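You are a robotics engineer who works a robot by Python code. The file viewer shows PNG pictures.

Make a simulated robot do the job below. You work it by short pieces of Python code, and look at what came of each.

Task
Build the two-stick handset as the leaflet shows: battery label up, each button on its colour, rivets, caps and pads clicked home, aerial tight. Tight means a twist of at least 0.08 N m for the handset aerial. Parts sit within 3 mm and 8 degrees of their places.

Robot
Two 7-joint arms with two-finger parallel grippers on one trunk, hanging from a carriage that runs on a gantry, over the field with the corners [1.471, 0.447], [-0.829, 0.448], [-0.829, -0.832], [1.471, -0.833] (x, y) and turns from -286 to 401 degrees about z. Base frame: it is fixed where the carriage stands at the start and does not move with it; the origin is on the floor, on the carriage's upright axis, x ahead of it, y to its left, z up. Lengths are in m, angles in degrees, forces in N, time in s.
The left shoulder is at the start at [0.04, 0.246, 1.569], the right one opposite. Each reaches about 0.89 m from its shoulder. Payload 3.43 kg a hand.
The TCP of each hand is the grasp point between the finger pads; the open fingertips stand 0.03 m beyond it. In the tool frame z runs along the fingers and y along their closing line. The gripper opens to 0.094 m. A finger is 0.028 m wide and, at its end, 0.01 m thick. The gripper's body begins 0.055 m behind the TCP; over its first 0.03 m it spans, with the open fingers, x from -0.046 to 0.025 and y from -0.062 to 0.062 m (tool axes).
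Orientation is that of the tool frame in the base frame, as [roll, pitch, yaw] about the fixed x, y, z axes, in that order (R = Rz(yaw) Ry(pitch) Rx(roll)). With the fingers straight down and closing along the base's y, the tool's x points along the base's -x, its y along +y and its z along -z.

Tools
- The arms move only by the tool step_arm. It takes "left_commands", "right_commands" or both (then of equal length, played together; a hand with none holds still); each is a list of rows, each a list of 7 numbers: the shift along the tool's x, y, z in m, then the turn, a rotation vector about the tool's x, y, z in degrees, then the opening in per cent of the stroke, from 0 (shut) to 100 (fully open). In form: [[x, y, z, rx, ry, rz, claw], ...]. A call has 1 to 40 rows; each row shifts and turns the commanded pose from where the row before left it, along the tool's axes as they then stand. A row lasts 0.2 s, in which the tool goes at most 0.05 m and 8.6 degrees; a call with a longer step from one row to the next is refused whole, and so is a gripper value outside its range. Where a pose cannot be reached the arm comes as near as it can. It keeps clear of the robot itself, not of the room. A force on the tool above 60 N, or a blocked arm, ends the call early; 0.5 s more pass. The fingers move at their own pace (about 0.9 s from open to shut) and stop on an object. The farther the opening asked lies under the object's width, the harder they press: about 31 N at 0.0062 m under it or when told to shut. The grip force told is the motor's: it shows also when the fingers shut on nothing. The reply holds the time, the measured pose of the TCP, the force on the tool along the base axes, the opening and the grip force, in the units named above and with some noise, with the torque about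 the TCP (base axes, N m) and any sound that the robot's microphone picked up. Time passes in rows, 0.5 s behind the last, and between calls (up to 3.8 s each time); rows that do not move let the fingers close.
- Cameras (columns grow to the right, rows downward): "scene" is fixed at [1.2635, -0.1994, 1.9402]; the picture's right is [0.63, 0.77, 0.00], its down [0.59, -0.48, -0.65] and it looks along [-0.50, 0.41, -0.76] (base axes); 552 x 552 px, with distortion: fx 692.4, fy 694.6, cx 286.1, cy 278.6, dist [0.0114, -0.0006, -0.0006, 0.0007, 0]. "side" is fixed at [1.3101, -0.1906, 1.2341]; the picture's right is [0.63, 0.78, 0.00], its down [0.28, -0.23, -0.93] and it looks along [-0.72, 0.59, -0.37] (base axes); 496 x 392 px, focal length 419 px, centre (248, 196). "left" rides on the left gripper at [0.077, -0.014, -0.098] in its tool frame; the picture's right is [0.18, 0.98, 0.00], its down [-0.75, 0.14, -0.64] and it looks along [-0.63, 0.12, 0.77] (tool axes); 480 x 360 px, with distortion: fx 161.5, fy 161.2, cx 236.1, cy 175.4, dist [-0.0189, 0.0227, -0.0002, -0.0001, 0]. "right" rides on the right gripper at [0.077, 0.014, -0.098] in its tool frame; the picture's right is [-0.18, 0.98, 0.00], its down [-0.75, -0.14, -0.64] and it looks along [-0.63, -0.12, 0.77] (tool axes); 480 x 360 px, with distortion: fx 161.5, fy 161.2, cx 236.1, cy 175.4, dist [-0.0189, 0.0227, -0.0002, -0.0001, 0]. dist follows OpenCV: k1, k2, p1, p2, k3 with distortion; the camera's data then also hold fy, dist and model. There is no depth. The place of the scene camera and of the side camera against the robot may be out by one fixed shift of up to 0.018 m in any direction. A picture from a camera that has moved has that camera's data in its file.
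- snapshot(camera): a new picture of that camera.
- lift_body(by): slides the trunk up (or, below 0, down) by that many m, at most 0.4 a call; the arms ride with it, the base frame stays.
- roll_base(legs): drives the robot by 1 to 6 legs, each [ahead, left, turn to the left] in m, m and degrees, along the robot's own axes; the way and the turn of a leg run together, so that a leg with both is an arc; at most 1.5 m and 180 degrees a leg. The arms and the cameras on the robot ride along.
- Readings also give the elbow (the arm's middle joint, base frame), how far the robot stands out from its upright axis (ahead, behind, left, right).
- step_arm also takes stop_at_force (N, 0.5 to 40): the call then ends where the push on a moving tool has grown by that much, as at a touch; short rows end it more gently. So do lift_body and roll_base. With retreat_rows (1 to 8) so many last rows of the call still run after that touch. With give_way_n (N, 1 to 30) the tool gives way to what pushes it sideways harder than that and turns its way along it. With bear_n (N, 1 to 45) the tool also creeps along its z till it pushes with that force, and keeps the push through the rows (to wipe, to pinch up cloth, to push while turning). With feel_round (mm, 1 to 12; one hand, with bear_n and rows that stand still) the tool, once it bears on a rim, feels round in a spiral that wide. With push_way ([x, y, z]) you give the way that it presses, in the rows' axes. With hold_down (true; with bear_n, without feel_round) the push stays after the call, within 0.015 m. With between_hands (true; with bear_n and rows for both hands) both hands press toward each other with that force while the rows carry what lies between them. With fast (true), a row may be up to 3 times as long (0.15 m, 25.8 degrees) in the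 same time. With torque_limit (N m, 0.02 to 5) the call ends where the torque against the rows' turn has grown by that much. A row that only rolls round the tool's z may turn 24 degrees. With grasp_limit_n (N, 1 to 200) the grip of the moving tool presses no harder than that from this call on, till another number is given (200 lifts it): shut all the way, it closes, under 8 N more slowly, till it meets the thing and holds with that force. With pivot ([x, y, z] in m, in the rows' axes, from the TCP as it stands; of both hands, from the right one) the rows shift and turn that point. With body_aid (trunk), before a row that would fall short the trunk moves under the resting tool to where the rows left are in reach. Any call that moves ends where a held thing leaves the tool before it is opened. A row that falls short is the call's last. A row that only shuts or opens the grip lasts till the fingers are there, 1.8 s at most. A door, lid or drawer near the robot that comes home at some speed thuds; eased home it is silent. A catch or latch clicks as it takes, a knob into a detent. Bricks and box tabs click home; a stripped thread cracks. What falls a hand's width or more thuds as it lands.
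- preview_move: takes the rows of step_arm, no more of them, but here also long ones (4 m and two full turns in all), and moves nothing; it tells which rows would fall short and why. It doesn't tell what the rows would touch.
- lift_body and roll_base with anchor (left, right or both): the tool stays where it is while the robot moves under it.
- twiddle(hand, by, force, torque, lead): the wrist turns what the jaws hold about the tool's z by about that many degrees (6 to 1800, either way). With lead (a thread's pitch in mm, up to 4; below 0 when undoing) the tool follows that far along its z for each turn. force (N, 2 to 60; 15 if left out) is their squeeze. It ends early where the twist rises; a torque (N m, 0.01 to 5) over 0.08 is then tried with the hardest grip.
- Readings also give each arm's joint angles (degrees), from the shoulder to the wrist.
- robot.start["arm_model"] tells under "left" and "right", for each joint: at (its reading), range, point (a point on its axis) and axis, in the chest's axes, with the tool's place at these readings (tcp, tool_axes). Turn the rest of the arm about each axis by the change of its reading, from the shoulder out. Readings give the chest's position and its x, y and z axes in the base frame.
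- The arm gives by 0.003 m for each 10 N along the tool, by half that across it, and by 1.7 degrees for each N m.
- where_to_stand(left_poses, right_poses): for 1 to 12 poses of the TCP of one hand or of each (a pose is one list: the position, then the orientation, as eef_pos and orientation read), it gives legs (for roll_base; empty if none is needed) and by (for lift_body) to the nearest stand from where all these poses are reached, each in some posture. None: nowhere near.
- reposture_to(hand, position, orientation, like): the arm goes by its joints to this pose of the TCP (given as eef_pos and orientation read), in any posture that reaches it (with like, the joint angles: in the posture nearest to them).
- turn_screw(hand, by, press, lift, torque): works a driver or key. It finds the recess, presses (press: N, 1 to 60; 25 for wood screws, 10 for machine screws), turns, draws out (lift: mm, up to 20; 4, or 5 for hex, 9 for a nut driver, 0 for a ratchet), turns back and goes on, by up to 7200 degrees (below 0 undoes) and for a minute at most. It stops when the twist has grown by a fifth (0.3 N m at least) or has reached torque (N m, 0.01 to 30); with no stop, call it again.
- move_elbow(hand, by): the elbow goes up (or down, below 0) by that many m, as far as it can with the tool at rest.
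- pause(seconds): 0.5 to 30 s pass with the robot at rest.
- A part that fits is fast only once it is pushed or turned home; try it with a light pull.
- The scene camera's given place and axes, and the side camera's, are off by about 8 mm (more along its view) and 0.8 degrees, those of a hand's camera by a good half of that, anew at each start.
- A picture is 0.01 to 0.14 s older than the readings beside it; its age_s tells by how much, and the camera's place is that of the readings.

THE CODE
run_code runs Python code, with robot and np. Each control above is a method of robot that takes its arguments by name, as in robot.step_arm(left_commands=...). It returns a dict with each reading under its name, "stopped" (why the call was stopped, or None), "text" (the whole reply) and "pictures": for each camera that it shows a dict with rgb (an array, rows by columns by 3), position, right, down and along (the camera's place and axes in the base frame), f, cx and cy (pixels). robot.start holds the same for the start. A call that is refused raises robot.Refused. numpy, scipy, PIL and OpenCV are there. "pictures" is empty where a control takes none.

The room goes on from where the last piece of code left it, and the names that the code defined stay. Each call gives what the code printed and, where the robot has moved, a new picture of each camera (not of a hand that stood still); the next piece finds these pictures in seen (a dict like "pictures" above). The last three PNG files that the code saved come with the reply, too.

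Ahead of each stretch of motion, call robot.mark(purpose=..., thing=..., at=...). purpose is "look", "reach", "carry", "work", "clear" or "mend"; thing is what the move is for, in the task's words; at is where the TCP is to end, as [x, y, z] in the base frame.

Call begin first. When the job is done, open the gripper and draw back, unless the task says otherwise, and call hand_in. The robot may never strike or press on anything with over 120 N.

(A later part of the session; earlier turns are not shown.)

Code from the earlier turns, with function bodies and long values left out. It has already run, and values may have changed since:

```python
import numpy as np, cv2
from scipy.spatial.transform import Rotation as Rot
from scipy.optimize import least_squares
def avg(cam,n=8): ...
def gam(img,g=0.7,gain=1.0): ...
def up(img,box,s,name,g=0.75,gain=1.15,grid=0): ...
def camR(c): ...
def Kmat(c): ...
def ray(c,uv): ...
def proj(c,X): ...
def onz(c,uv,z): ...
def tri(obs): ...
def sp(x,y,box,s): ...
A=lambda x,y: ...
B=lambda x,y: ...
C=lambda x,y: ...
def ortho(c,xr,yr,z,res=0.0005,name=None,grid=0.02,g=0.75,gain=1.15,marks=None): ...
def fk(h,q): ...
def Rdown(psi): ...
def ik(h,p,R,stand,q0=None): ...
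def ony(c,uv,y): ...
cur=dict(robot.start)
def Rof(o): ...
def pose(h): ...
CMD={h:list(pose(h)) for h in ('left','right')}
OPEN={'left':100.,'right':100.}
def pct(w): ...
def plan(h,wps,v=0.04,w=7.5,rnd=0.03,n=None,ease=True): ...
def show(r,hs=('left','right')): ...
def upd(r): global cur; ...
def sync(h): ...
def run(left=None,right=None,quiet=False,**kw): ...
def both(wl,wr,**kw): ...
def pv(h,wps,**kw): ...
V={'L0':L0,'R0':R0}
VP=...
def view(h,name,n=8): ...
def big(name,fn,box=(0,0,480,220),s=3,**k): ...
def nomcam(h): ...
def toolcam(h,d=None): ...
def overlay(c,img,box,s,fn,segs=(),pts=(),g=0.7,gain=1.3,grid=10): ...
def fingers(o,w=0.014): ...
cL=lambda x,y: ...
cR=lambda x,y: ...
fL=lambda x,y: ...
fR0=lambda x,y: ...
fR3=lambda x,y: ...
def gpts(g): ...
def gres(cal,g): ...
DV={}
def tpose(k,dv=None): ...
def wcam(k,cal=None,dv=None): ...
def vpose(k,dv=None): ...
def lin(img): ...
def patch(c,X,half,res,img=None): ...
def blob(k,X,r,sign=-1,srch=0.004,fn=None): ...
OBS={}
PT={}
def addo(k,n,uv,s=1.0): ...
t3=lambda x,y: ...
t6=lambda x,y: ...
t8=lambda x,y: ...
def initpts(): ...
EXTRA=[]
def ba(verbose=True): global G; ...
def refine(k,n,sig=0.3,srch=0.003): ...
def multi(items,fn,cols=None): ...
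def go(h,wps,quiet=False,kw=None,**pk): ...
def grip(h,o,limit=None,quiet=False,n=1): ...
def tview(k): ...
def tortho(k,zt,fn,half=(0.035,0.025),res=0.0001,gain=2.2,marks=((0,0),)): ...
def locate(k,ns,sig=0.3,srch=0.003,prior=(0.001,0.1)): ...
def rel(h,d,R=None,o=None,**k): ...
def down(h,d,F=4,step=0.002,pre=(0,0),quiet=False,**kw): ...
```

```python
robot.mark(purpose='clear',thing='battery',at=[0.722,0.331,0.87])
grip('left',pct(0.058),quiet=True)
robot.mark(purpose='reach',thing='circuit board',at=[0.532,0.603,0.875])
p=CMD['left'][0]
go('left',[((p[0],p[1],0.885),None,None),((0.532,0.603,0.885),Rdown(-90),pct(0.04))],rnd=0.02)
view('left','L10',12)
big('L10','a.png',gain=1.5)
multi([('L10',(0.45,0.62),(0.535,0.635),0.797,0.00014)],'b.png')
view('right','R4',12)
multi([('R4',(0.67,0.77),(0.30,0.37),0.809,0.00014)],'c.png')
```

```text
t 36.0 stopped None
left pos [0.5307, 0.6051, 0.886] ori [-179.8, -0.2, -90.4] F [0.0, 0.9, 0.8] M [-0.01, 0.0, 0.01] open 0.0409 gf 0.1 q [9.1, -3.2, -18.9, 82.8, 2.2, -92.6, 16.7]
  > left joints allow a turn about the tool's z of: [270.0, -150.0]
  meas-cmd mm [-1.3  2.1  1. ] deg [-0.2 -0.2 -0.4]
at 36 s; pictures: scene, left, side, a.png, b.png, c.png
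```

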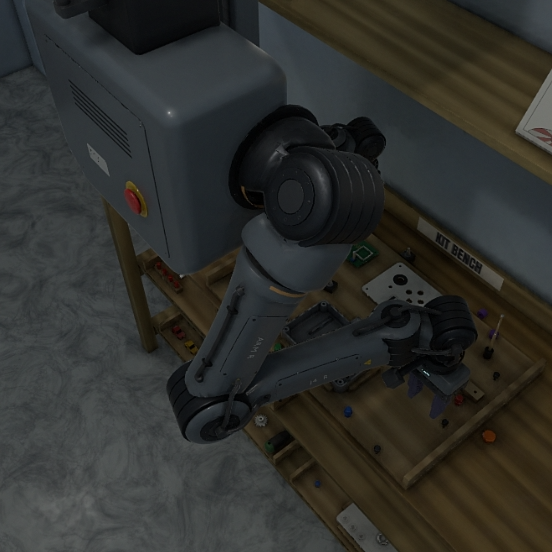

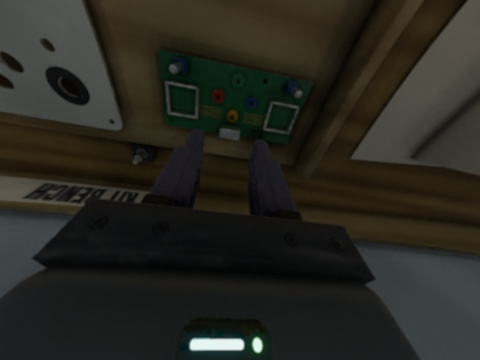

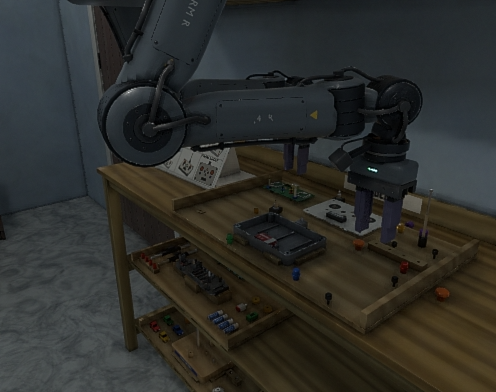

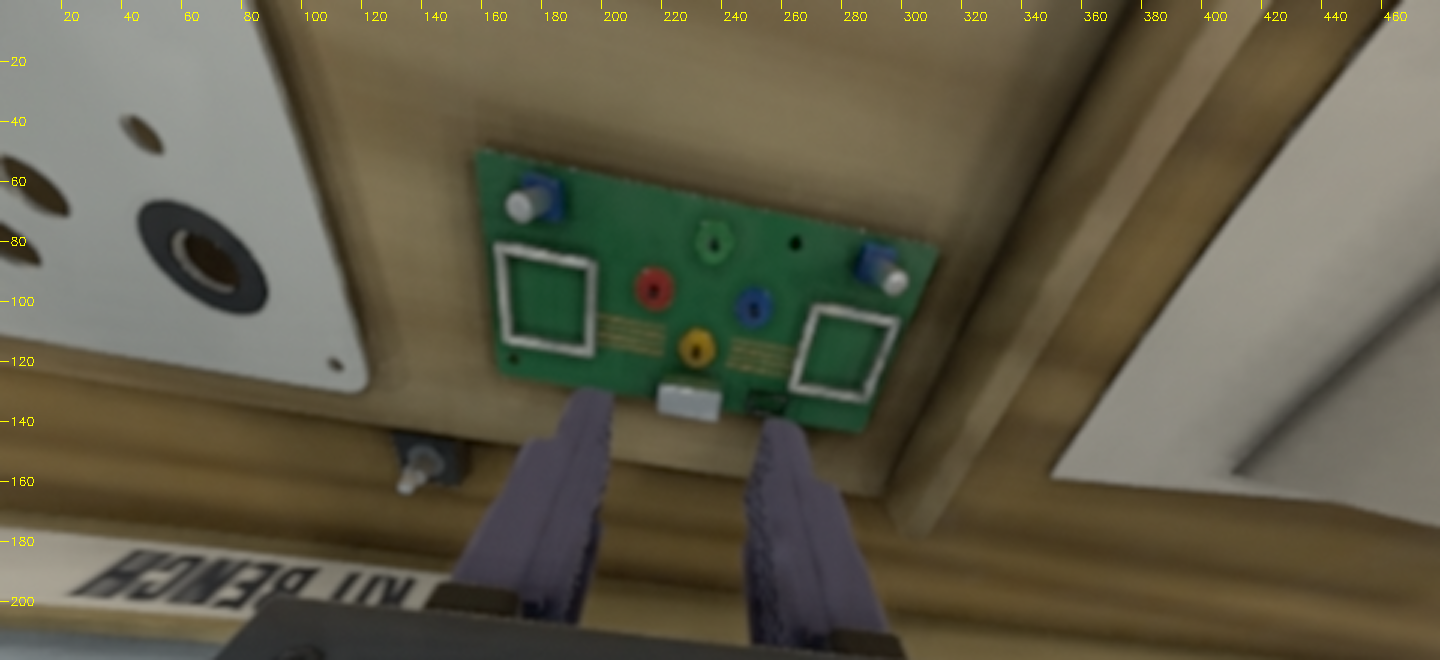

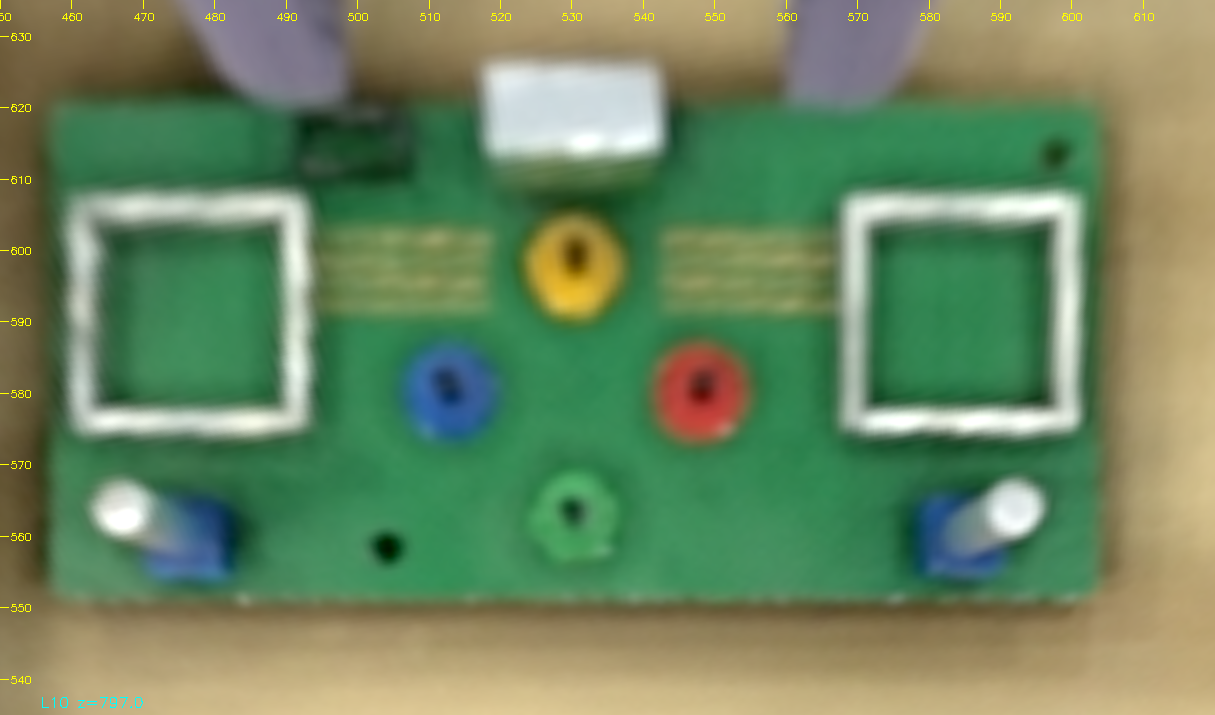

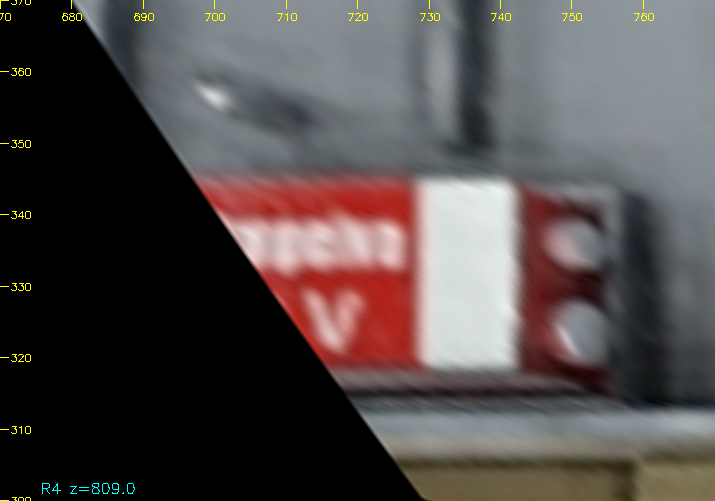

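```python
def addw(k,n,X,s=0.4): addo(k,n,proj(wcam(k),X)[0],s)
o10=lambda x,y: [0.45+x*0.00014,0.635-y*0.00014,0.797]
for n,xy in dict(pfL=(190,313),pfR=(961,313),shL=(121,507),shR=(1016,508),can=(573,110),h1=(387,547),h2=(1056,154)).items(): addw('L10',n,o10(*xy))
for n,xy in dict(shL=(44,241),can=(291,62),h1=(223,312),h2=(588,95)).items(): addw('S0',n,[0.45+xy[0]*0.00025,0.635-xy[1]*0.00025,0.80],0.4)
addo('D0','shL',C(398,78),0.7); addw('R0','h1',[0.45+(909-680)*0.00025,0.635-(710-400)*0.00025,0.80],0.6); addw('R2','can',[0.45+(945-680)*0.00025,0.635-50*0.00025,0.80],0.7)
addo('L10','lBL',t3(336,365),0.4); addo('L10','lsL',t3(142,135),0.6); addo('L10','lgL',t3(201,256),0.8)
PT['shR']=np.array([0.5825,0.5586,0.8276]); PT['h2']=np.array([0.5967,0.6122,0.7996])
EXTRA.append(lambda p: np.r_[(p['shL'][2]-p['shR'][2])/0.0002,(p['h1'][2]-p['h2'][2])/0.0002,(np.linalg.norm(p['shL']-p['shR'])-np.linalg.norm(p['lsL']-p['lsR']))/0.0002,(np.linalg.norm(p['pfL']-p['pfR'])-np.linalg.norm(p['lsL']-p['lsR']))/0.0003,(np.linalg.norm(p['sFL']-p['sFR'])-0.16)/0.0001,(np.linalg.norm(p['sFL']-p['sBL'])-0.10)/0.0001])
ba()
```

```text
left [-3.98  7.18  7.21] [-0.44 -0.17  0.1 ] +- [0.59 0.2  0.68] [0.07 0.15 0.1 ]
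right [7.08 4.35 1.62] [0.19 0.34 0.35] +- [0.69 0.36 0.73] [0.07 0.12 0.09]
scene [16.25 -7.52 -5.85] [-0.05  0.01 -0.11] +- [4.27 4.52 4.71] [0.23 0.19 0.11]
side [ 9.11 -7.25 -8.66] [-0.36 -0.23  0.12] +- [4.57 5.49 6.01] [0.36 0.29 0.29]
D0 rms 0.43 []  
L0 rms 0.61 [] [-0.1  0.  -0.1] [-0.    0.02  0.01]
L10 rms 0.19 [] [ 0.2 -0.8 -0.3] [-0.02 -0.   -0.02]
L3 rms 0.58 [] [-0.1 -0.1 -0.1] [-0.01  0.01 -0.  ]
L4 rms 0.26 [] [0.  0.2 0.1] [ 0. -0. -0.]
L6 rms 0.56 [] [0.1 0.2 0. ] [ 0.01  0.01 -0.  ]
L7 rms 0.14 [] [ 0.3 -0.5 -0. ] [-0.   -0.02  0.02]
L8 rms 0.09 [] [-0.3  0.6  0.2] [0.   0.   0.02]
L9 rms 0.11 [] [-0.4  0.7  0.3] [ 0.    0.01 -0.01]
R0 rms 0.59 [] [0. 0. 0.] [0.   0.   0.01]
R2 rms 0.25 [] [ 0.2 -0.1 -0. ] [ 0.02 -0.03 -0.04]
R3 rms 0.27 [] [ 0.1 -0.2 -0.1] [-0.01 -0.02  0.02]
S0 rms 0.22 []  
b1 [407.  337.2 795. ] [1.2 0.7 2. ] | b2 [380.2 329.8 794.9] [1.  0.7 2. ] | b3 [369.7 373.3 794.9] [1.  0.9 2.1] | can [531.1 610.5 813.4] [0.7 1.1 1.8] | h1 [505.2 556.7 800.6] [0.6 0.7 1.3] | h2 [596.9 610.7 800.6] [0.7 0.9 1.3] | hold [481.7 321.9 792.6] [1.1 0.8 1.1] | k1 [878.9 503.1 804.8] [0.6 1.  1.3] | k4 [975.2 503.2 804.8] [0.6 1.  1.2] | lBL [661.2 623.9 801.2] [0.6 0.8 1. ] | lBR [821.7 623.5 801.2] [0.8 1.1 1. ] | lFL [661.5 523.  801.3] [0.7 0.8 1.1] | lFR [821.8 523.3 801.3] [0.6 0.9 1. ] | lgL [689.9 594.4 801.3] [0.8 0.9 1. ] | lgR [793.6 595.6 801.2] [1.3 1.6 1. ] | lsL [689.  565.6 801. ] [0.5 0.7 0.9] | lsR [793.8 565.  801.1] [0.6 0.9 1. ] | pfL [478.6 588.2 802.3] [0.7 0.8 1.2] | pfR [583.4 588.2 802.3] [0.6 0.8 1.2] | sBL [641.4 417.6 814.4] [0.6 0.5 0.8] | sBR [801.8 418.  814.4] [0.5 0.7 0.8] | sFL [641.7 317.6 814.5] [0.3 0.5 0.8] | sFR [801.7 317.7 814.3] [0.3 0.5 0.8] | shL [478.8 557.9 826.2] [0.7 0.7 1.2] | shR [583.6 557.8 826.2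] [0.5 0.7 1.2] | stud [721.4 439.6 820.2] [1.1 1.3 1.6] |
at 36 s; pictures: none, as the robot has not moved
```

```python
p,R=vpose('L10'); print(p,p-CMD['left'][0],np.degrees(np.arctan2(R[1,0],R[0,0])))
off=p-CMD['left'][0]
tgt=np.array([0.5311,0.6046,0.8358])
go('left',[(tgt-off*0.8,Rdown(-89.8),pct(0.030))],v=0.02)
view('left','L11',10)
multi([('L11',(0.45,0.62),(0.535,0.635),0.8006,0.00014,dict(marks=[PT['h1'],PT['h2']]))],'b.png')
tortho('L11',cur['left_eef_pos'][2]-0.8134,'a.png')
```

```text
[0.53226007 0.60511982 0.88552426] [0.00026007 0.00211982 0.00052426] -90.47436859225388
t 37.2 stopped None
left pos [0.5304, 0.6038, 0.8352] ori [-179.9, -0.2, -90.2] F [-0.7, -0.2, 0.2] M [0.02, 0.0, -0.02] open 0.0297 gf 0.1 q [10.0, -3.8, -18.4, 73.6, 2.2, -84.5, 16.7]
  > left joints allow a turn about the tool's z of: [340.0, -80.0]
  meas-cmd mm [-0.5  0.9 -0.2] deg [-0.2 -0.1 -0.4]
at 37 s; pictures: scene, left, side, b.png, a.png
```

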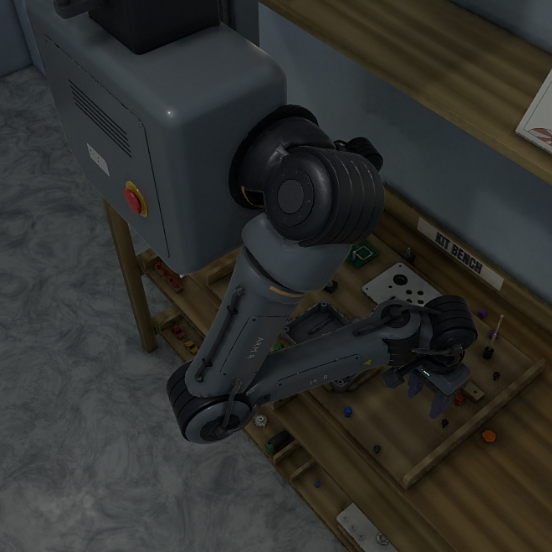

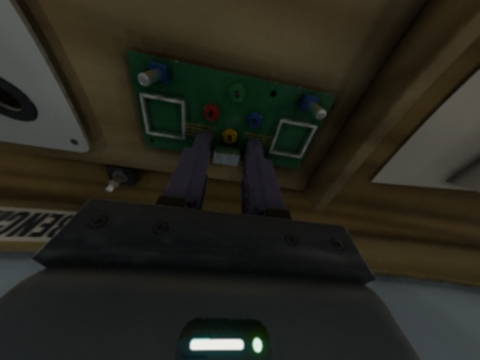

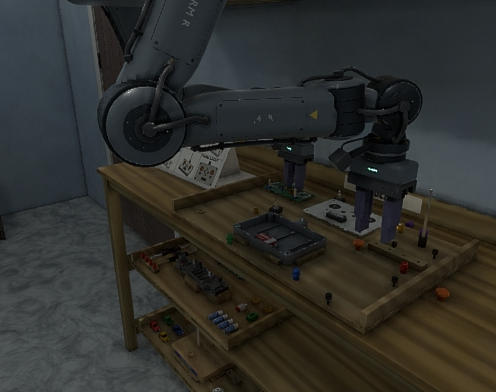

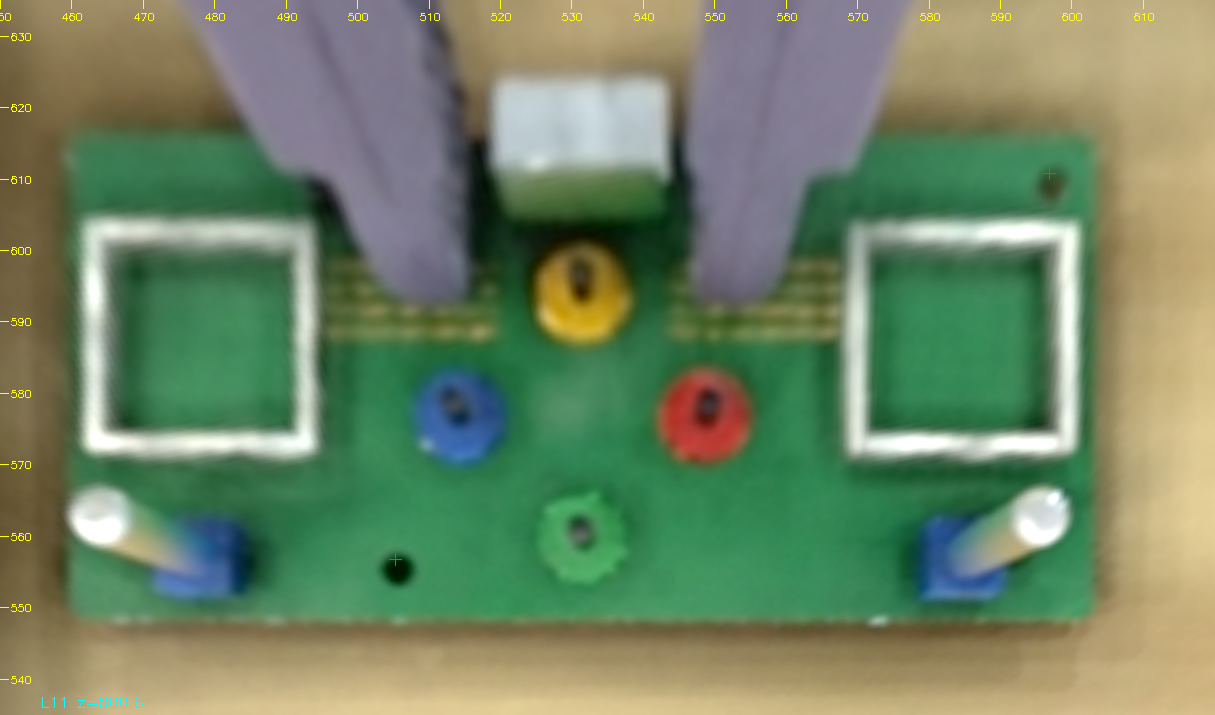

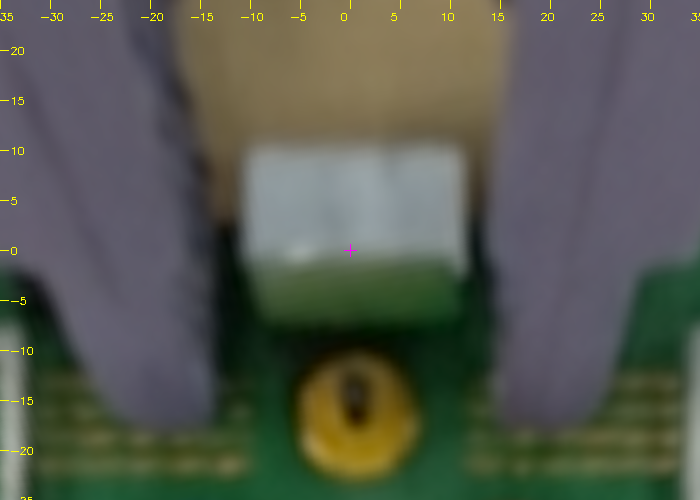

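```python
for n,xy in dict(pfL=(200,338),pfR=(963,339),shL=(100,517),shR=(1041,517),can=(581,124),h1=(397,569),h2=(1051,184)).items(): addw('L11',n,[0.45+xy[0]*0.00014,0.635-xy[1]*0.00014,0.8006],0.3)
print(refine('L11','lBL'),refine('L10','lBL'))
grip('left',0,30)
robot.mark(purpose='carry',thing='circuit board',at=[0.7215,0.406,0.835])
p=CMD['left'][0]
go('left',[((p[0],p[1],0.895),None,None),((0.7215,0.425,0.895),Rdown(-89.8),None)],rnd=0.02,v=0.035)
view('left','L12',12)
big('L12','a.png',gain=1.8)
tortho('L12',0.035,'b.png',half=(0.085,0.065),res=0.00014)
```

```text
True True
t 37.7 stopped None
left pos [0.5304, 0.6038, 0.8353] ori [-180.0, 0.1, -90.1] F [0.3, -0.8, 2.8] M [-0.15, -0.02, 0.01] open 0.0212 gf 31.0 q [9.8, -3.6, -18.7, 73.9, 2.3, -84.2, 16.8]
  > left joints allow a turn about the tool's z of: [340.0, -80.0]
  meas-cmd mm [-0.5  0.9 -0.1] deg [ 0.1  0.  -0.3]
t 40.2 stopped None
left pos [0.7211, 0.4262, 0.8946] ori [180.0, 0.4, -90.1] F [-0.6, -0.5, -0.4] M [-0.03, -0.01, 0.0] open 0.0212 gf 30.8 q [3.4, -2.6, -57.5, 90.9, 13.7, -94.9, 44.0]
  > left joints allow a turn about the tool's z of: [150.0, -140.0]
  meas-cmd mm [-0.4  1.2 -0.4] deg [ 0.4  0.  -0.3]
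at 40 s; pictures: scene, left, side, a.png, b.png
```

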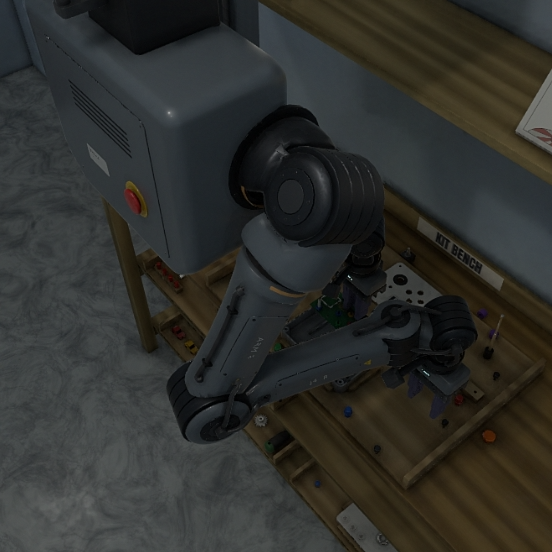

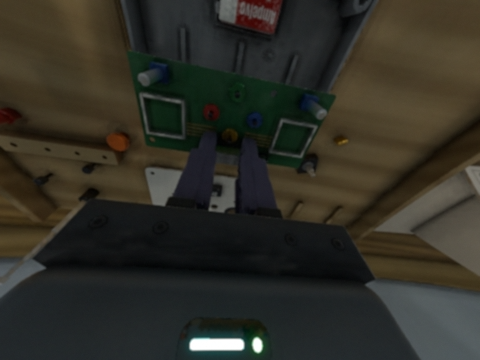

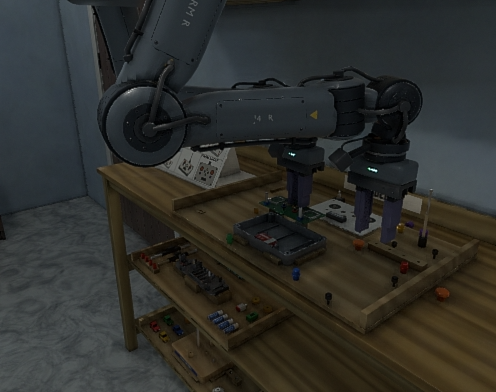

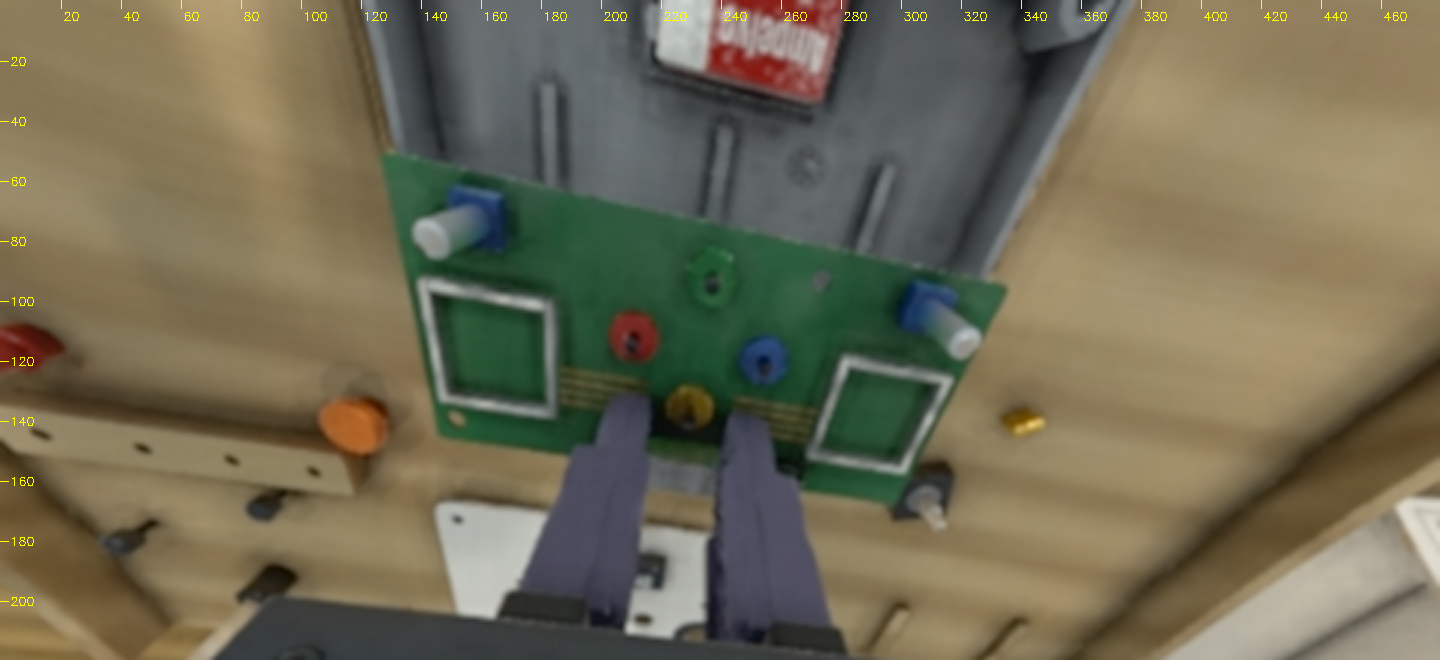

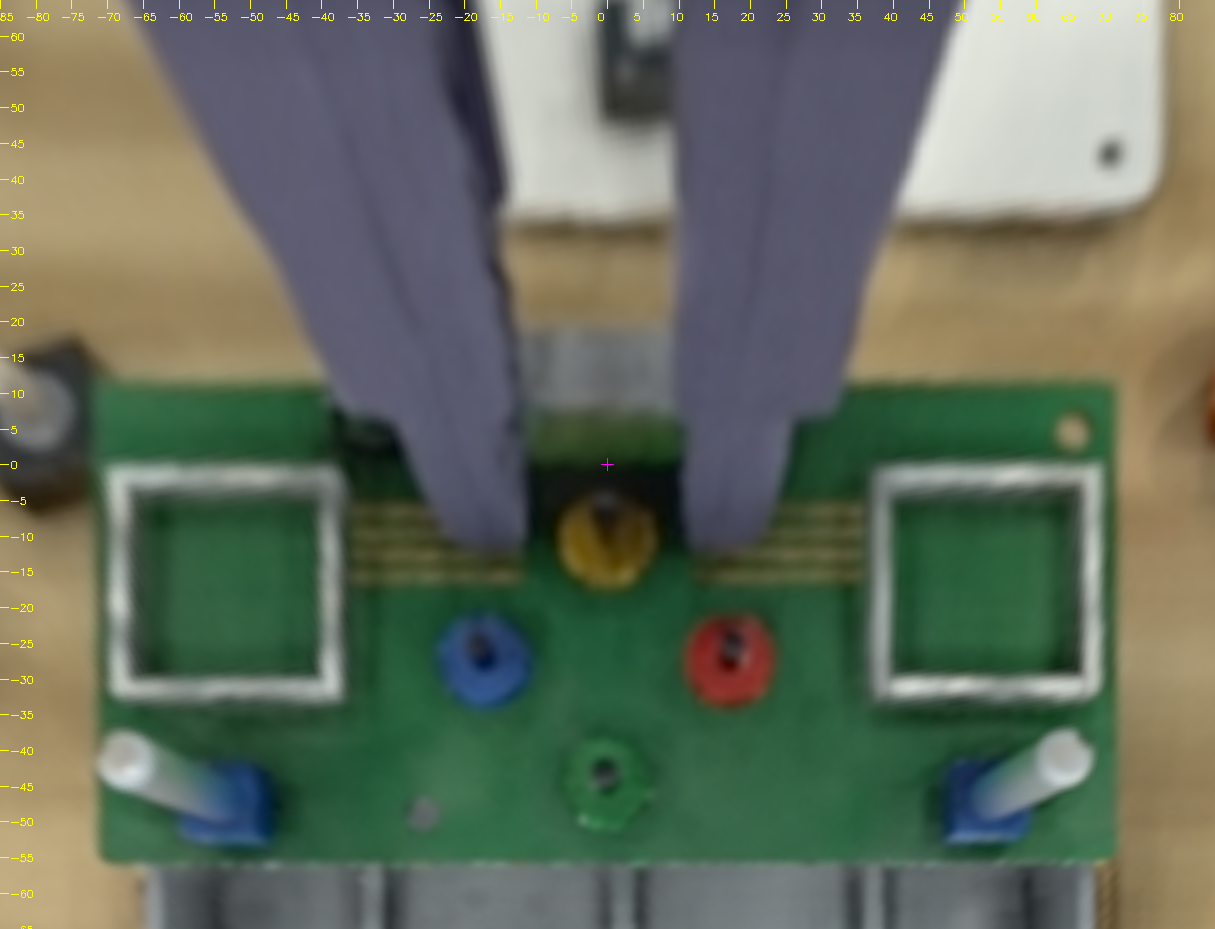

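```python
for n in('k1','k4','lFR'): print(refine('L12',n,0.3))
ba()
multi([(k,(0.68,0.72),(0.345,0.375),0.803,0.0001) for k in('L12','R3','S0')]+[(k,(0.77,0.81),(0.395,0.425),0.803,0.0001) for k in('R2','R3','S0')],'a.png',3)
multi([(k,(0.55,0.64),(0.41,0.495),0.797,0.00015) for k in('L12','S0')],'b.png',2)
```

```text
True
True
True
left [-4.23  7.21  7.39] [-0.42 -0.12  0.08] +- [0.56 0.19 0.66] [0.07 0.14 0.09]
right [6.82 4.23 1.84] [0.18 0.34 0.32] +- [0.66 0.35 0.7 ] [0.07 0.11 0.09]
scene [16.07 -5.38 -5.01] [-0.13 -0.02 -0.06] +- [4.16 4.38 4.56] [0.22 0.19 0.11]
side [ 9.67 -6.91 -9.36] [-0.34 -0.2   0.16] +- [4.52 5.48 5.97] [0.35 0.28 0.29]
D0 rms 0.44 []  
L0 rms 0.54 [] [-0.1 -0.  -0.1] [-0.    0.02  0.01]
L10 rms 0.23 [] [ 0.4 -1.5 -0.2] [-0.02 -0.02 -0.02]
L11 rms 0.08 [] [-0.2  0.8 -0. ] [0.01 0.   0.02]
L12 rms 0.14 [] [ 0.2 -0.2  0.1] [-0.01 -0.04 -0.01]
L3 rms 0.58 [] [-0.1 -0.1 -0.1] [-0.01  0.01 -0.  ]
L4 rms 0.26 [] [-0.   0.1  0.1] [ 0. -0. -0.]
L6 rms 0.60 [] [ 0.1  0.2 -0.1] [-0.    0.02  0.01]
L7 rms 0.15 [] [ 0.2 -0.5 -0.1] [-0.01 -0.02  0.02]
L8 rms 0.10 [] [-0.4  0.5  0.2] [0.   0.   0.02]
L9 rms 0.10 [] [-0.4  0.7  0.2] [ 0.    0.01 -0.  ]
R0 rms 0.58 [] [ 0.1 -0.  -0. ] [-0.01 -0.01 -0.01]
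R2 rms 0.22 [] [ 0.1 -0.1 -0.1] [ 0.01 -0.03 -0.03]
R3 rms 0.29 [] [-0.  -0.3 -0.1] [-0.01 -0.01  0.03]
S0 rms 0.23 []  
b1 [407.3 337.2 794.5] [1.2 0.7 2. ] | b2 [380.4 329.8 794.5] [1.  0.7 2. ] | b3 [369.9 373.3 794.5] [0.9 0.9 2. ] | can [531.7 609.6 813.6] [0.5 1.  1.5] | h1 [505.4 556.2 800.5] [0.5 0.6 1.2] | h2 [596.9 610.1 800.5] [0.6 0.8 1.2] | hold [481.8 321.8 792.4] [1.1 0.8 1.1] | k1 [878.7 503.5 804.2] [0.4 0.8 1. ] | k4 [975.  503.6 804.2] [0.5 0.8 1. ] | lBL [661.3 623.3 801.2] [0.5 0.7 0.9] | lBR [821.7 623.2 801.3] [0.7 1.  1. ] | lFL [661.7 522.7 801.4] [0.7 0.8 1. ] | lFR [821.7 523.3 801.3] [0.4 0.8 1. ] | lgL [690.1 593.8 801.4] [0.8 0.9 1. ] | lgR [793.6 595.3 801.3] [1.3 1.6 0.9] | lsL [689.2 565.1 801.1] [0.5 0.6 0.9] | lsR [793.9 564.7 801.2] [0.6 0.9 1. ] | pfL [479.  587.5 802.8] [0.5 0.7 1. ] | pfR [583.7 587.5 802.8] [0.4 0.7 1. ] | sBL [641.3 417.6 814.2] [0.5 0.5 0.8] | sBR [801.7 418.1 814.1] [0.5 0.7 0.8] | sFL [641.7 317.6 814.2] [0.3 0.5 0.7] | sFR [801.7 317.8 814.1] [0.3 0.5 0.8] | shL [479.  557.2 826.4] [0.5 0.6 0.9] | shR [583.7 557.2 826.4] [0.4 0.6 0.9] | stud [721.3 439.6 820. ] [1.1 1.3 1.6] |
at 40 s; pictures: a.png, b.png
```

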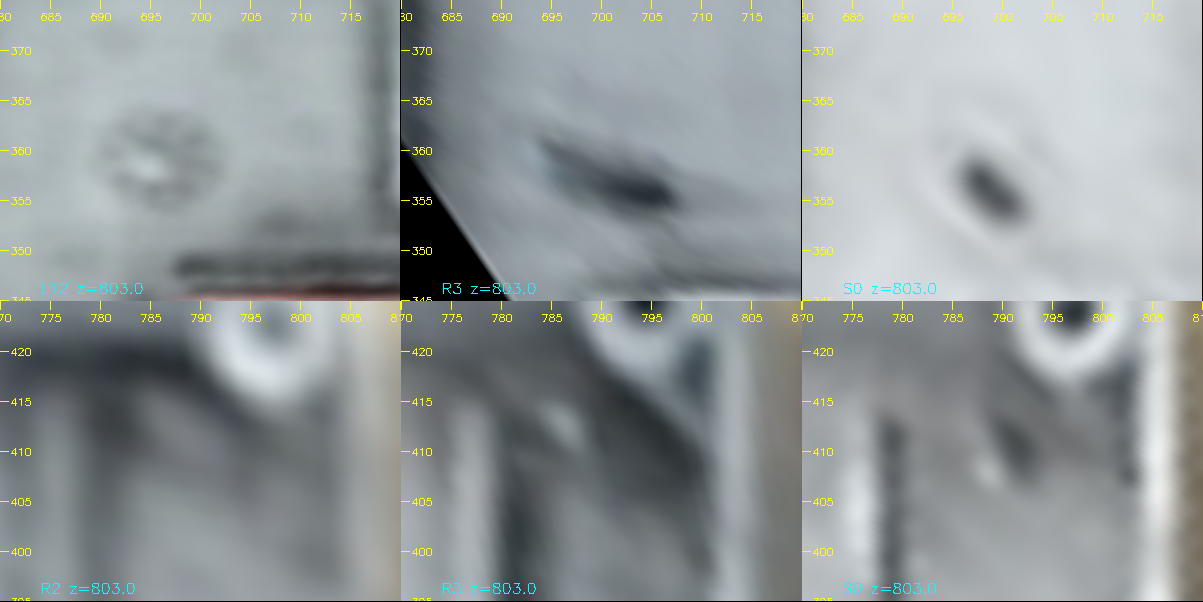

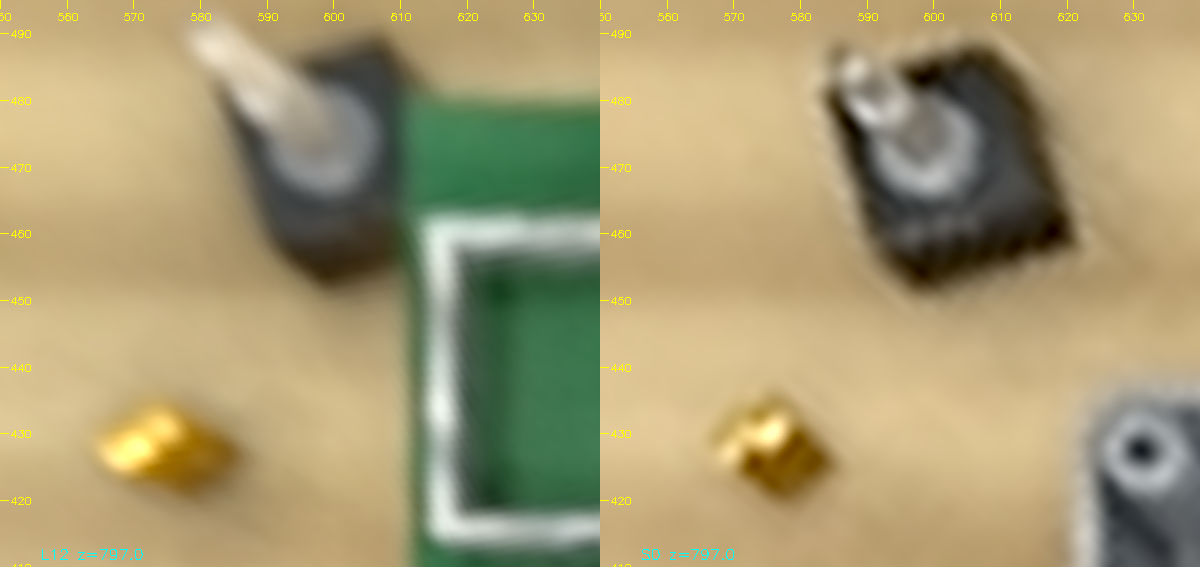

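```python
SH=['sFL','sFR','sBL','sBR']
def shell():
    c=np.mean([PT[n] for n in SH],0); d=PT['sFR']-PT['sFL']+PT['sBR']-PT['sBL']; e=PT['sBL']-PT['sFL']+PT['sBR']-PT['sFR']
    a=(np.arctan2(d[1],d[0])*2.56+np.arctan2(-e[0],e[1]))/3.56
    return c,Rot.from_euler('z',a).as_matrix(),np.degrees(a)
print(shell())
Fm=np.array([[0,-1,0],[-1,0,0],[0,0,-1.]])
def inhand(k,M,uv,t0,tilt=1.0,sig=0.3):
    c=tview(k)
    def f(x): return np.r_[((proj(c,np.array(M)@Rot.from_rotvec(x[3:]).as_matrix().T+x[:3])-uv)/sig).ravel(),x[3:5]/np.radians(tilt)]
    s=least_squares(f,np.r_[t0,0,0,0],x_scale=0.001); print('inhand',np.round(s.x[:3]*1000,2),np.round(np.degrees(s.x[3:]),2),'res',np.round(s.fun[:-2]*sig,2))
    return Fm.T@s.x[:3],Fm.T@Rot.from_rotvec(s.x[3:]).as_matrix()
o=(PT['pfL']+PT['pfR'])/2; o=np.array([o[0],o[1]-0.0222,PT['h1'][2]])
BN=['h1','h2','pfL','pfR','shL','shR']; BM={n:PT[n]-o for n in BN+['can']}; print({n:np.round(v*1000,1) for n,v in BM.items()})
tv=tview('L12'); uv=proj(tv,[[-0.085+x*0.00014,0.065-y*0.00014,-0.035] for x,y in [(424,813),(1072,431),(226,583),(987,580),(127,759),(1064,758)]])
tb,Rb=inhand('L12',[BM[n] for n in BN],uv,[0,-0.039,-0.035])
inhand('L11',[BM[n] for n in BN],np.array([OBS[('L11',n)][0] for n in BN]),[0,-0.039,-0.035])
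sc,Rs,_=shell()
def toolfor(pw,Rw,t,R): Rt=Rw@R.T; return pw-Rt@t,Rt
pt,Rt=toolfor(np.array([sc[0],sc[1],0.800]),Rs,tb,Rb); print(pt,Rot.from_matrix(Rt).as_euler('xyz',degrees=True))
p,R=vpose('L12'); print(p-CMD['left'][0],np.degrees(Rot.from_matrix(R@CMD['left'][1].T).as_rotvec()))
```

```text
(array([0.72158912, 0.36780183, 0.81414569]), array([[ 0.99999818, -0.00190592,  0.        ],
       [ 0.00190592,  0.99999818,  0.        ],
       [ 0.        ,  0.        ,  1.        ]]), np.float64(0.10920142240204965))
{'h1': array([-25.9,  -9.1,   0. ]), 'h2': array([65.6, 44.9, -0. ]), 'pfL': array([-52.3,  22.2,   2.3]), 'pfR': array([52.3, 22.2,  2.2]), 'shL': array([-52.3,  -8.1,  25.9]), 'shR': array([52.4, -8. , 25.9]), 'can': array([ 0.3, 44.4, 13.1])}
inhand [  0.04 -39.57 -35.41] [-0.25  0.14  0.11] res [ 0.11  0.15 -0.09  0.29 -0.14 -0.03  0.28 -0.38  0.   -0.08 -0.13  0.06]
inhand [  0.13 -39.39 -35.44] [0.19 0.04 0.13] res [ 0.04 -0.03 -0.06  0.   -0.01 -0.02  0.1   0.03 -0.03  0.03 -0.03 -0.01]
[0.7214622  0.40721049 0.83558819] [-179.85742241    0.25417546  -90.00323507]
[-2.72180947e-05  8.70007944e-04 -4.35767756e-04] [ 0.34429945  0.00713214 -0.32541449]
at 40 s; pictures: none, as the robot has not moved
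```

```python
def errs(k):
    p,R=vpose(k); return p-V[k]['cmd'][0], R@V[k]['cmd'][1].T
def goto_true(h,k,p,R,via=(),o=None,gain=1.0,**kw):
    e,E=errs(k); E=Rot.from_rotvec(Rot.from_matrix(E).as_rotvec()*gain).as_matrix()
    return go(h,list(via)+[(np.array(p)-e*gain,E.T@R,o)],**kw)
Rt0=Rof([180,0.12,-90.0])
goto_true('left','L12',(0.72146,0.4072,0.8445),Rt0,via=[((0.7215,0.4065,0.872),None,None)],v=0.02,rnd=0.01)
view('left','L13',12); locate('L13',['sFL','sBL','sBR'])
big('L13','a.png',gain=1.8)
multi([('L13',(0.625,0.82),(0.305,0.435),0.809,0.00016,dict(marks=[(0.6956,0.3586),(0.7871,0.4128)]))],'b.png')
```

```text
t 41.5 stopped None
left pos [0.7216, 0.4069, 0.8455] ori [180.0, 0.4, -90.1] F [0.0, 0.3, -1.1] M [0.02, -0.03, 0.0] open 0.0212 gf 30.9 q [1.1, -2.6, -58.1, 84.6, 13.8, -87.2, 44.5]
  > left joints allow a turn about the tool's z of: [360.0, -80.0]
  meas-cmd mm [0.1 0.6 0.6] deg [ 0.62  0.01 -0.43]
L13 ['sFL', 'sBL', 'sBR'] res [ 0.1   0.09 -0.11 -0.23 -0.08  0.06] dv [ 0.44 -0.3   0.38] [-0.03 -0.02 -0.02]
  true [721.6  406.22 845.53] tip [721.58 406.4  815.53] psi -90.09 true-cmd [ 0.11 -0.11  0.59] true-eef [-0.   -0.68  0.03]
at 41 s; pictures: scene, left, side, a.png, b.png
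```

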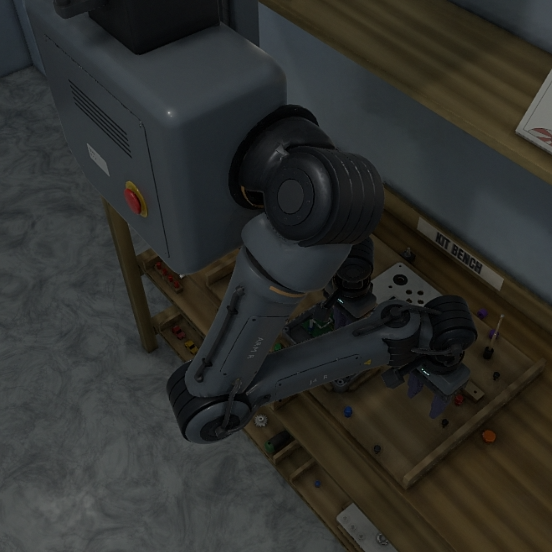

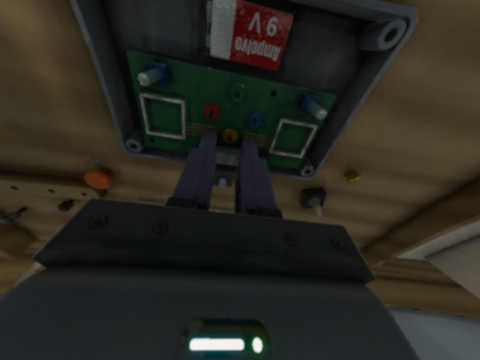

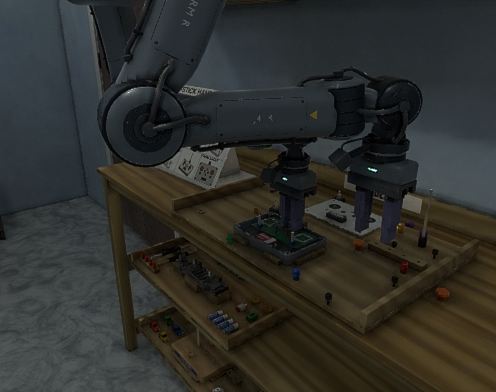

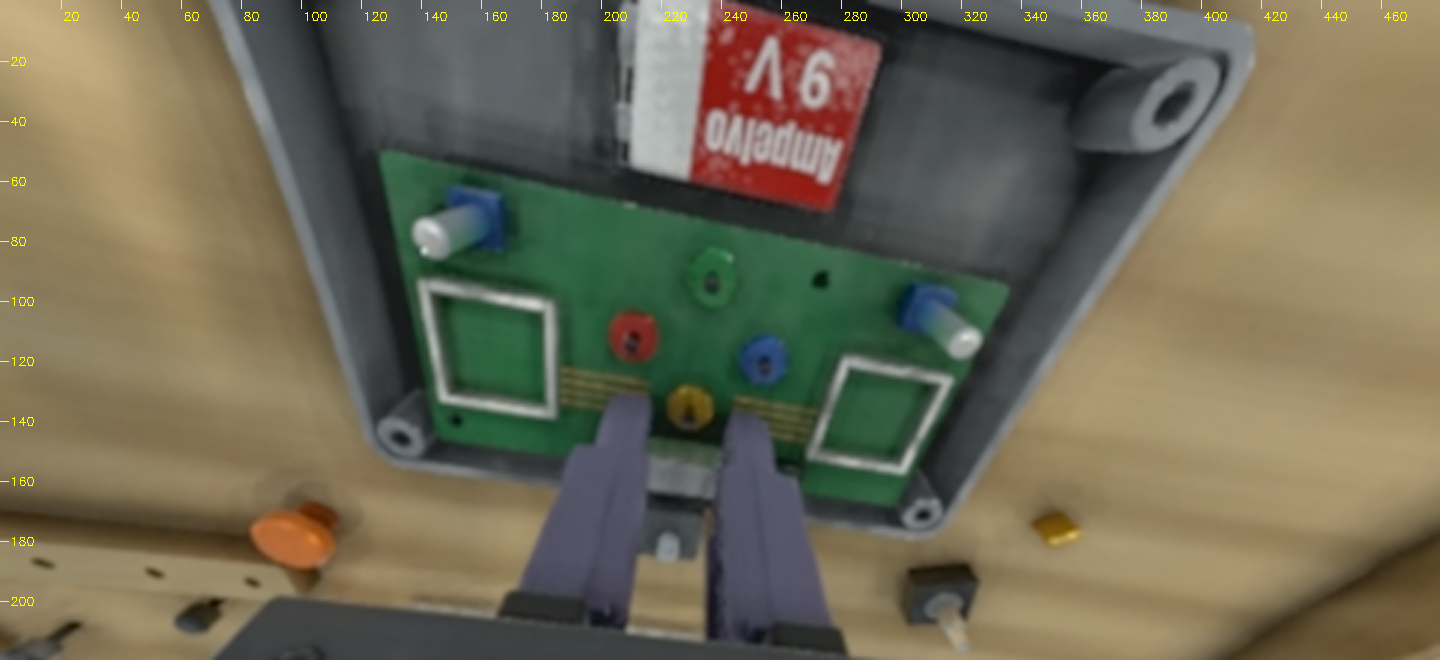

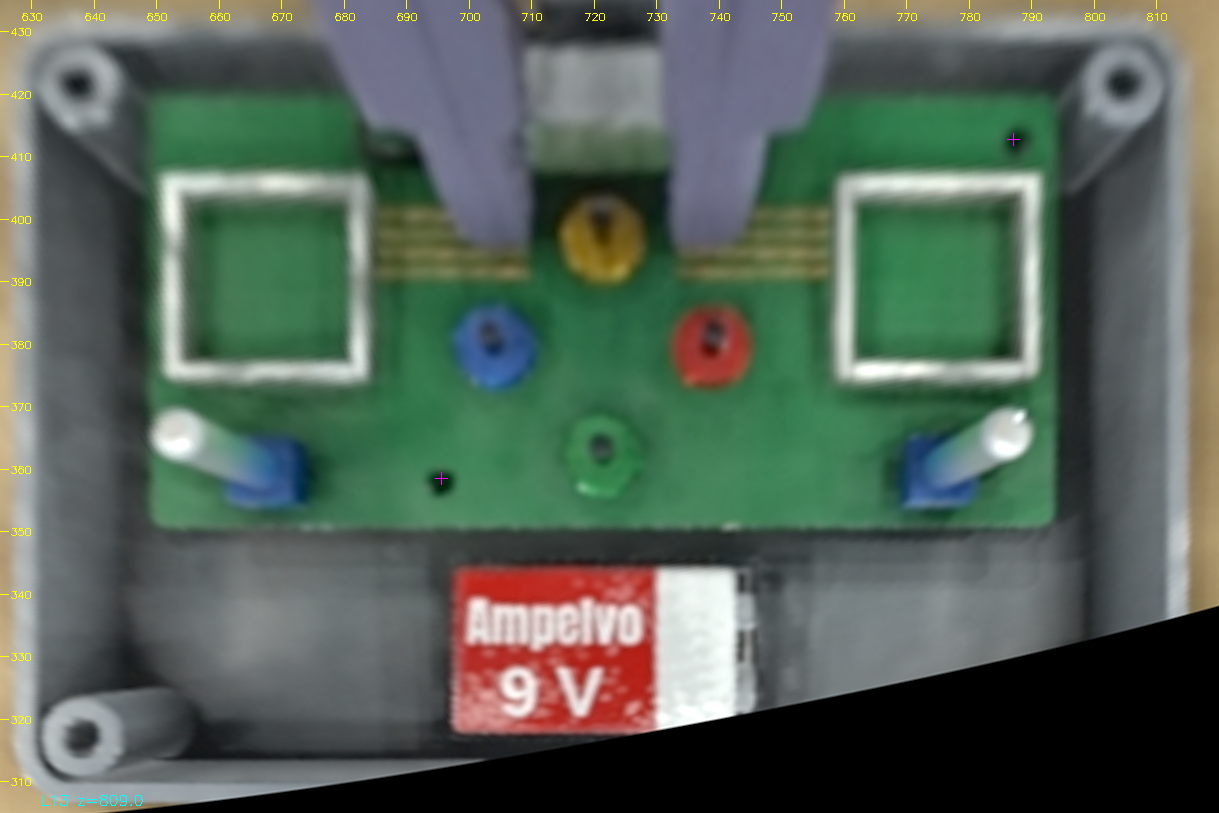

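```python
down('left',0.015,F=5,step=0.0015,pre=(0.0,0.0008))
view('left','L14',10); locate('L14',['sFL','sBL','sBR'])
z=vpose('L14')[0][2]-0.0354
multi([('L14',(0.625,0.82),(0.305,0.435),z,0.00016,dict(marks=[(0.6956,0.3586),(0.7871,0.4128)]))],'b.png')
```

```text
t 43.8 stopped stopped in row 9 (left hand): the force on the tool changed by as much as was asked; the commanded pose now lies on the row's line, as far along as the tool got
left pos [0.7218, 0.4069, 0.8359] ori [180.0, 0.3, -90.1] F [0.7, -0.5, -0.2] M [-0.03, -0.02, 0.0] open 0.0212 gf 31.2 q [0.9, -3.1, -57.4, 82.8, 13.5, -85.6, 44.1]
  > left joints allow a turn about the tool's z of: [360.0, -70.0]
  > stopped in row 9 (left hand): the force on the tool changed by as much as was asked; the commanded pose now lies on the row's line, as far along as the tool got
  meas-cmd mm [0. 0. 0.] deg [0. 0. 0.]
L14 ['sFL', 'sBL', 'sBR'] res [ 0.03  0.05 -0.01 -0.26 -0.04  0.13] dv [-0.03  0.02 -0.09] [-0.01 -0.04  0.02]
  true [721.34 407.14 835.87] tip [721.35 407.26 805.87] psi -90.09 true-cmd [-0.46  0.24 -0.03] true-eef [-0.46  0.24 -0.03]
at 44 s; pictures: scene, left, side, b.png
```

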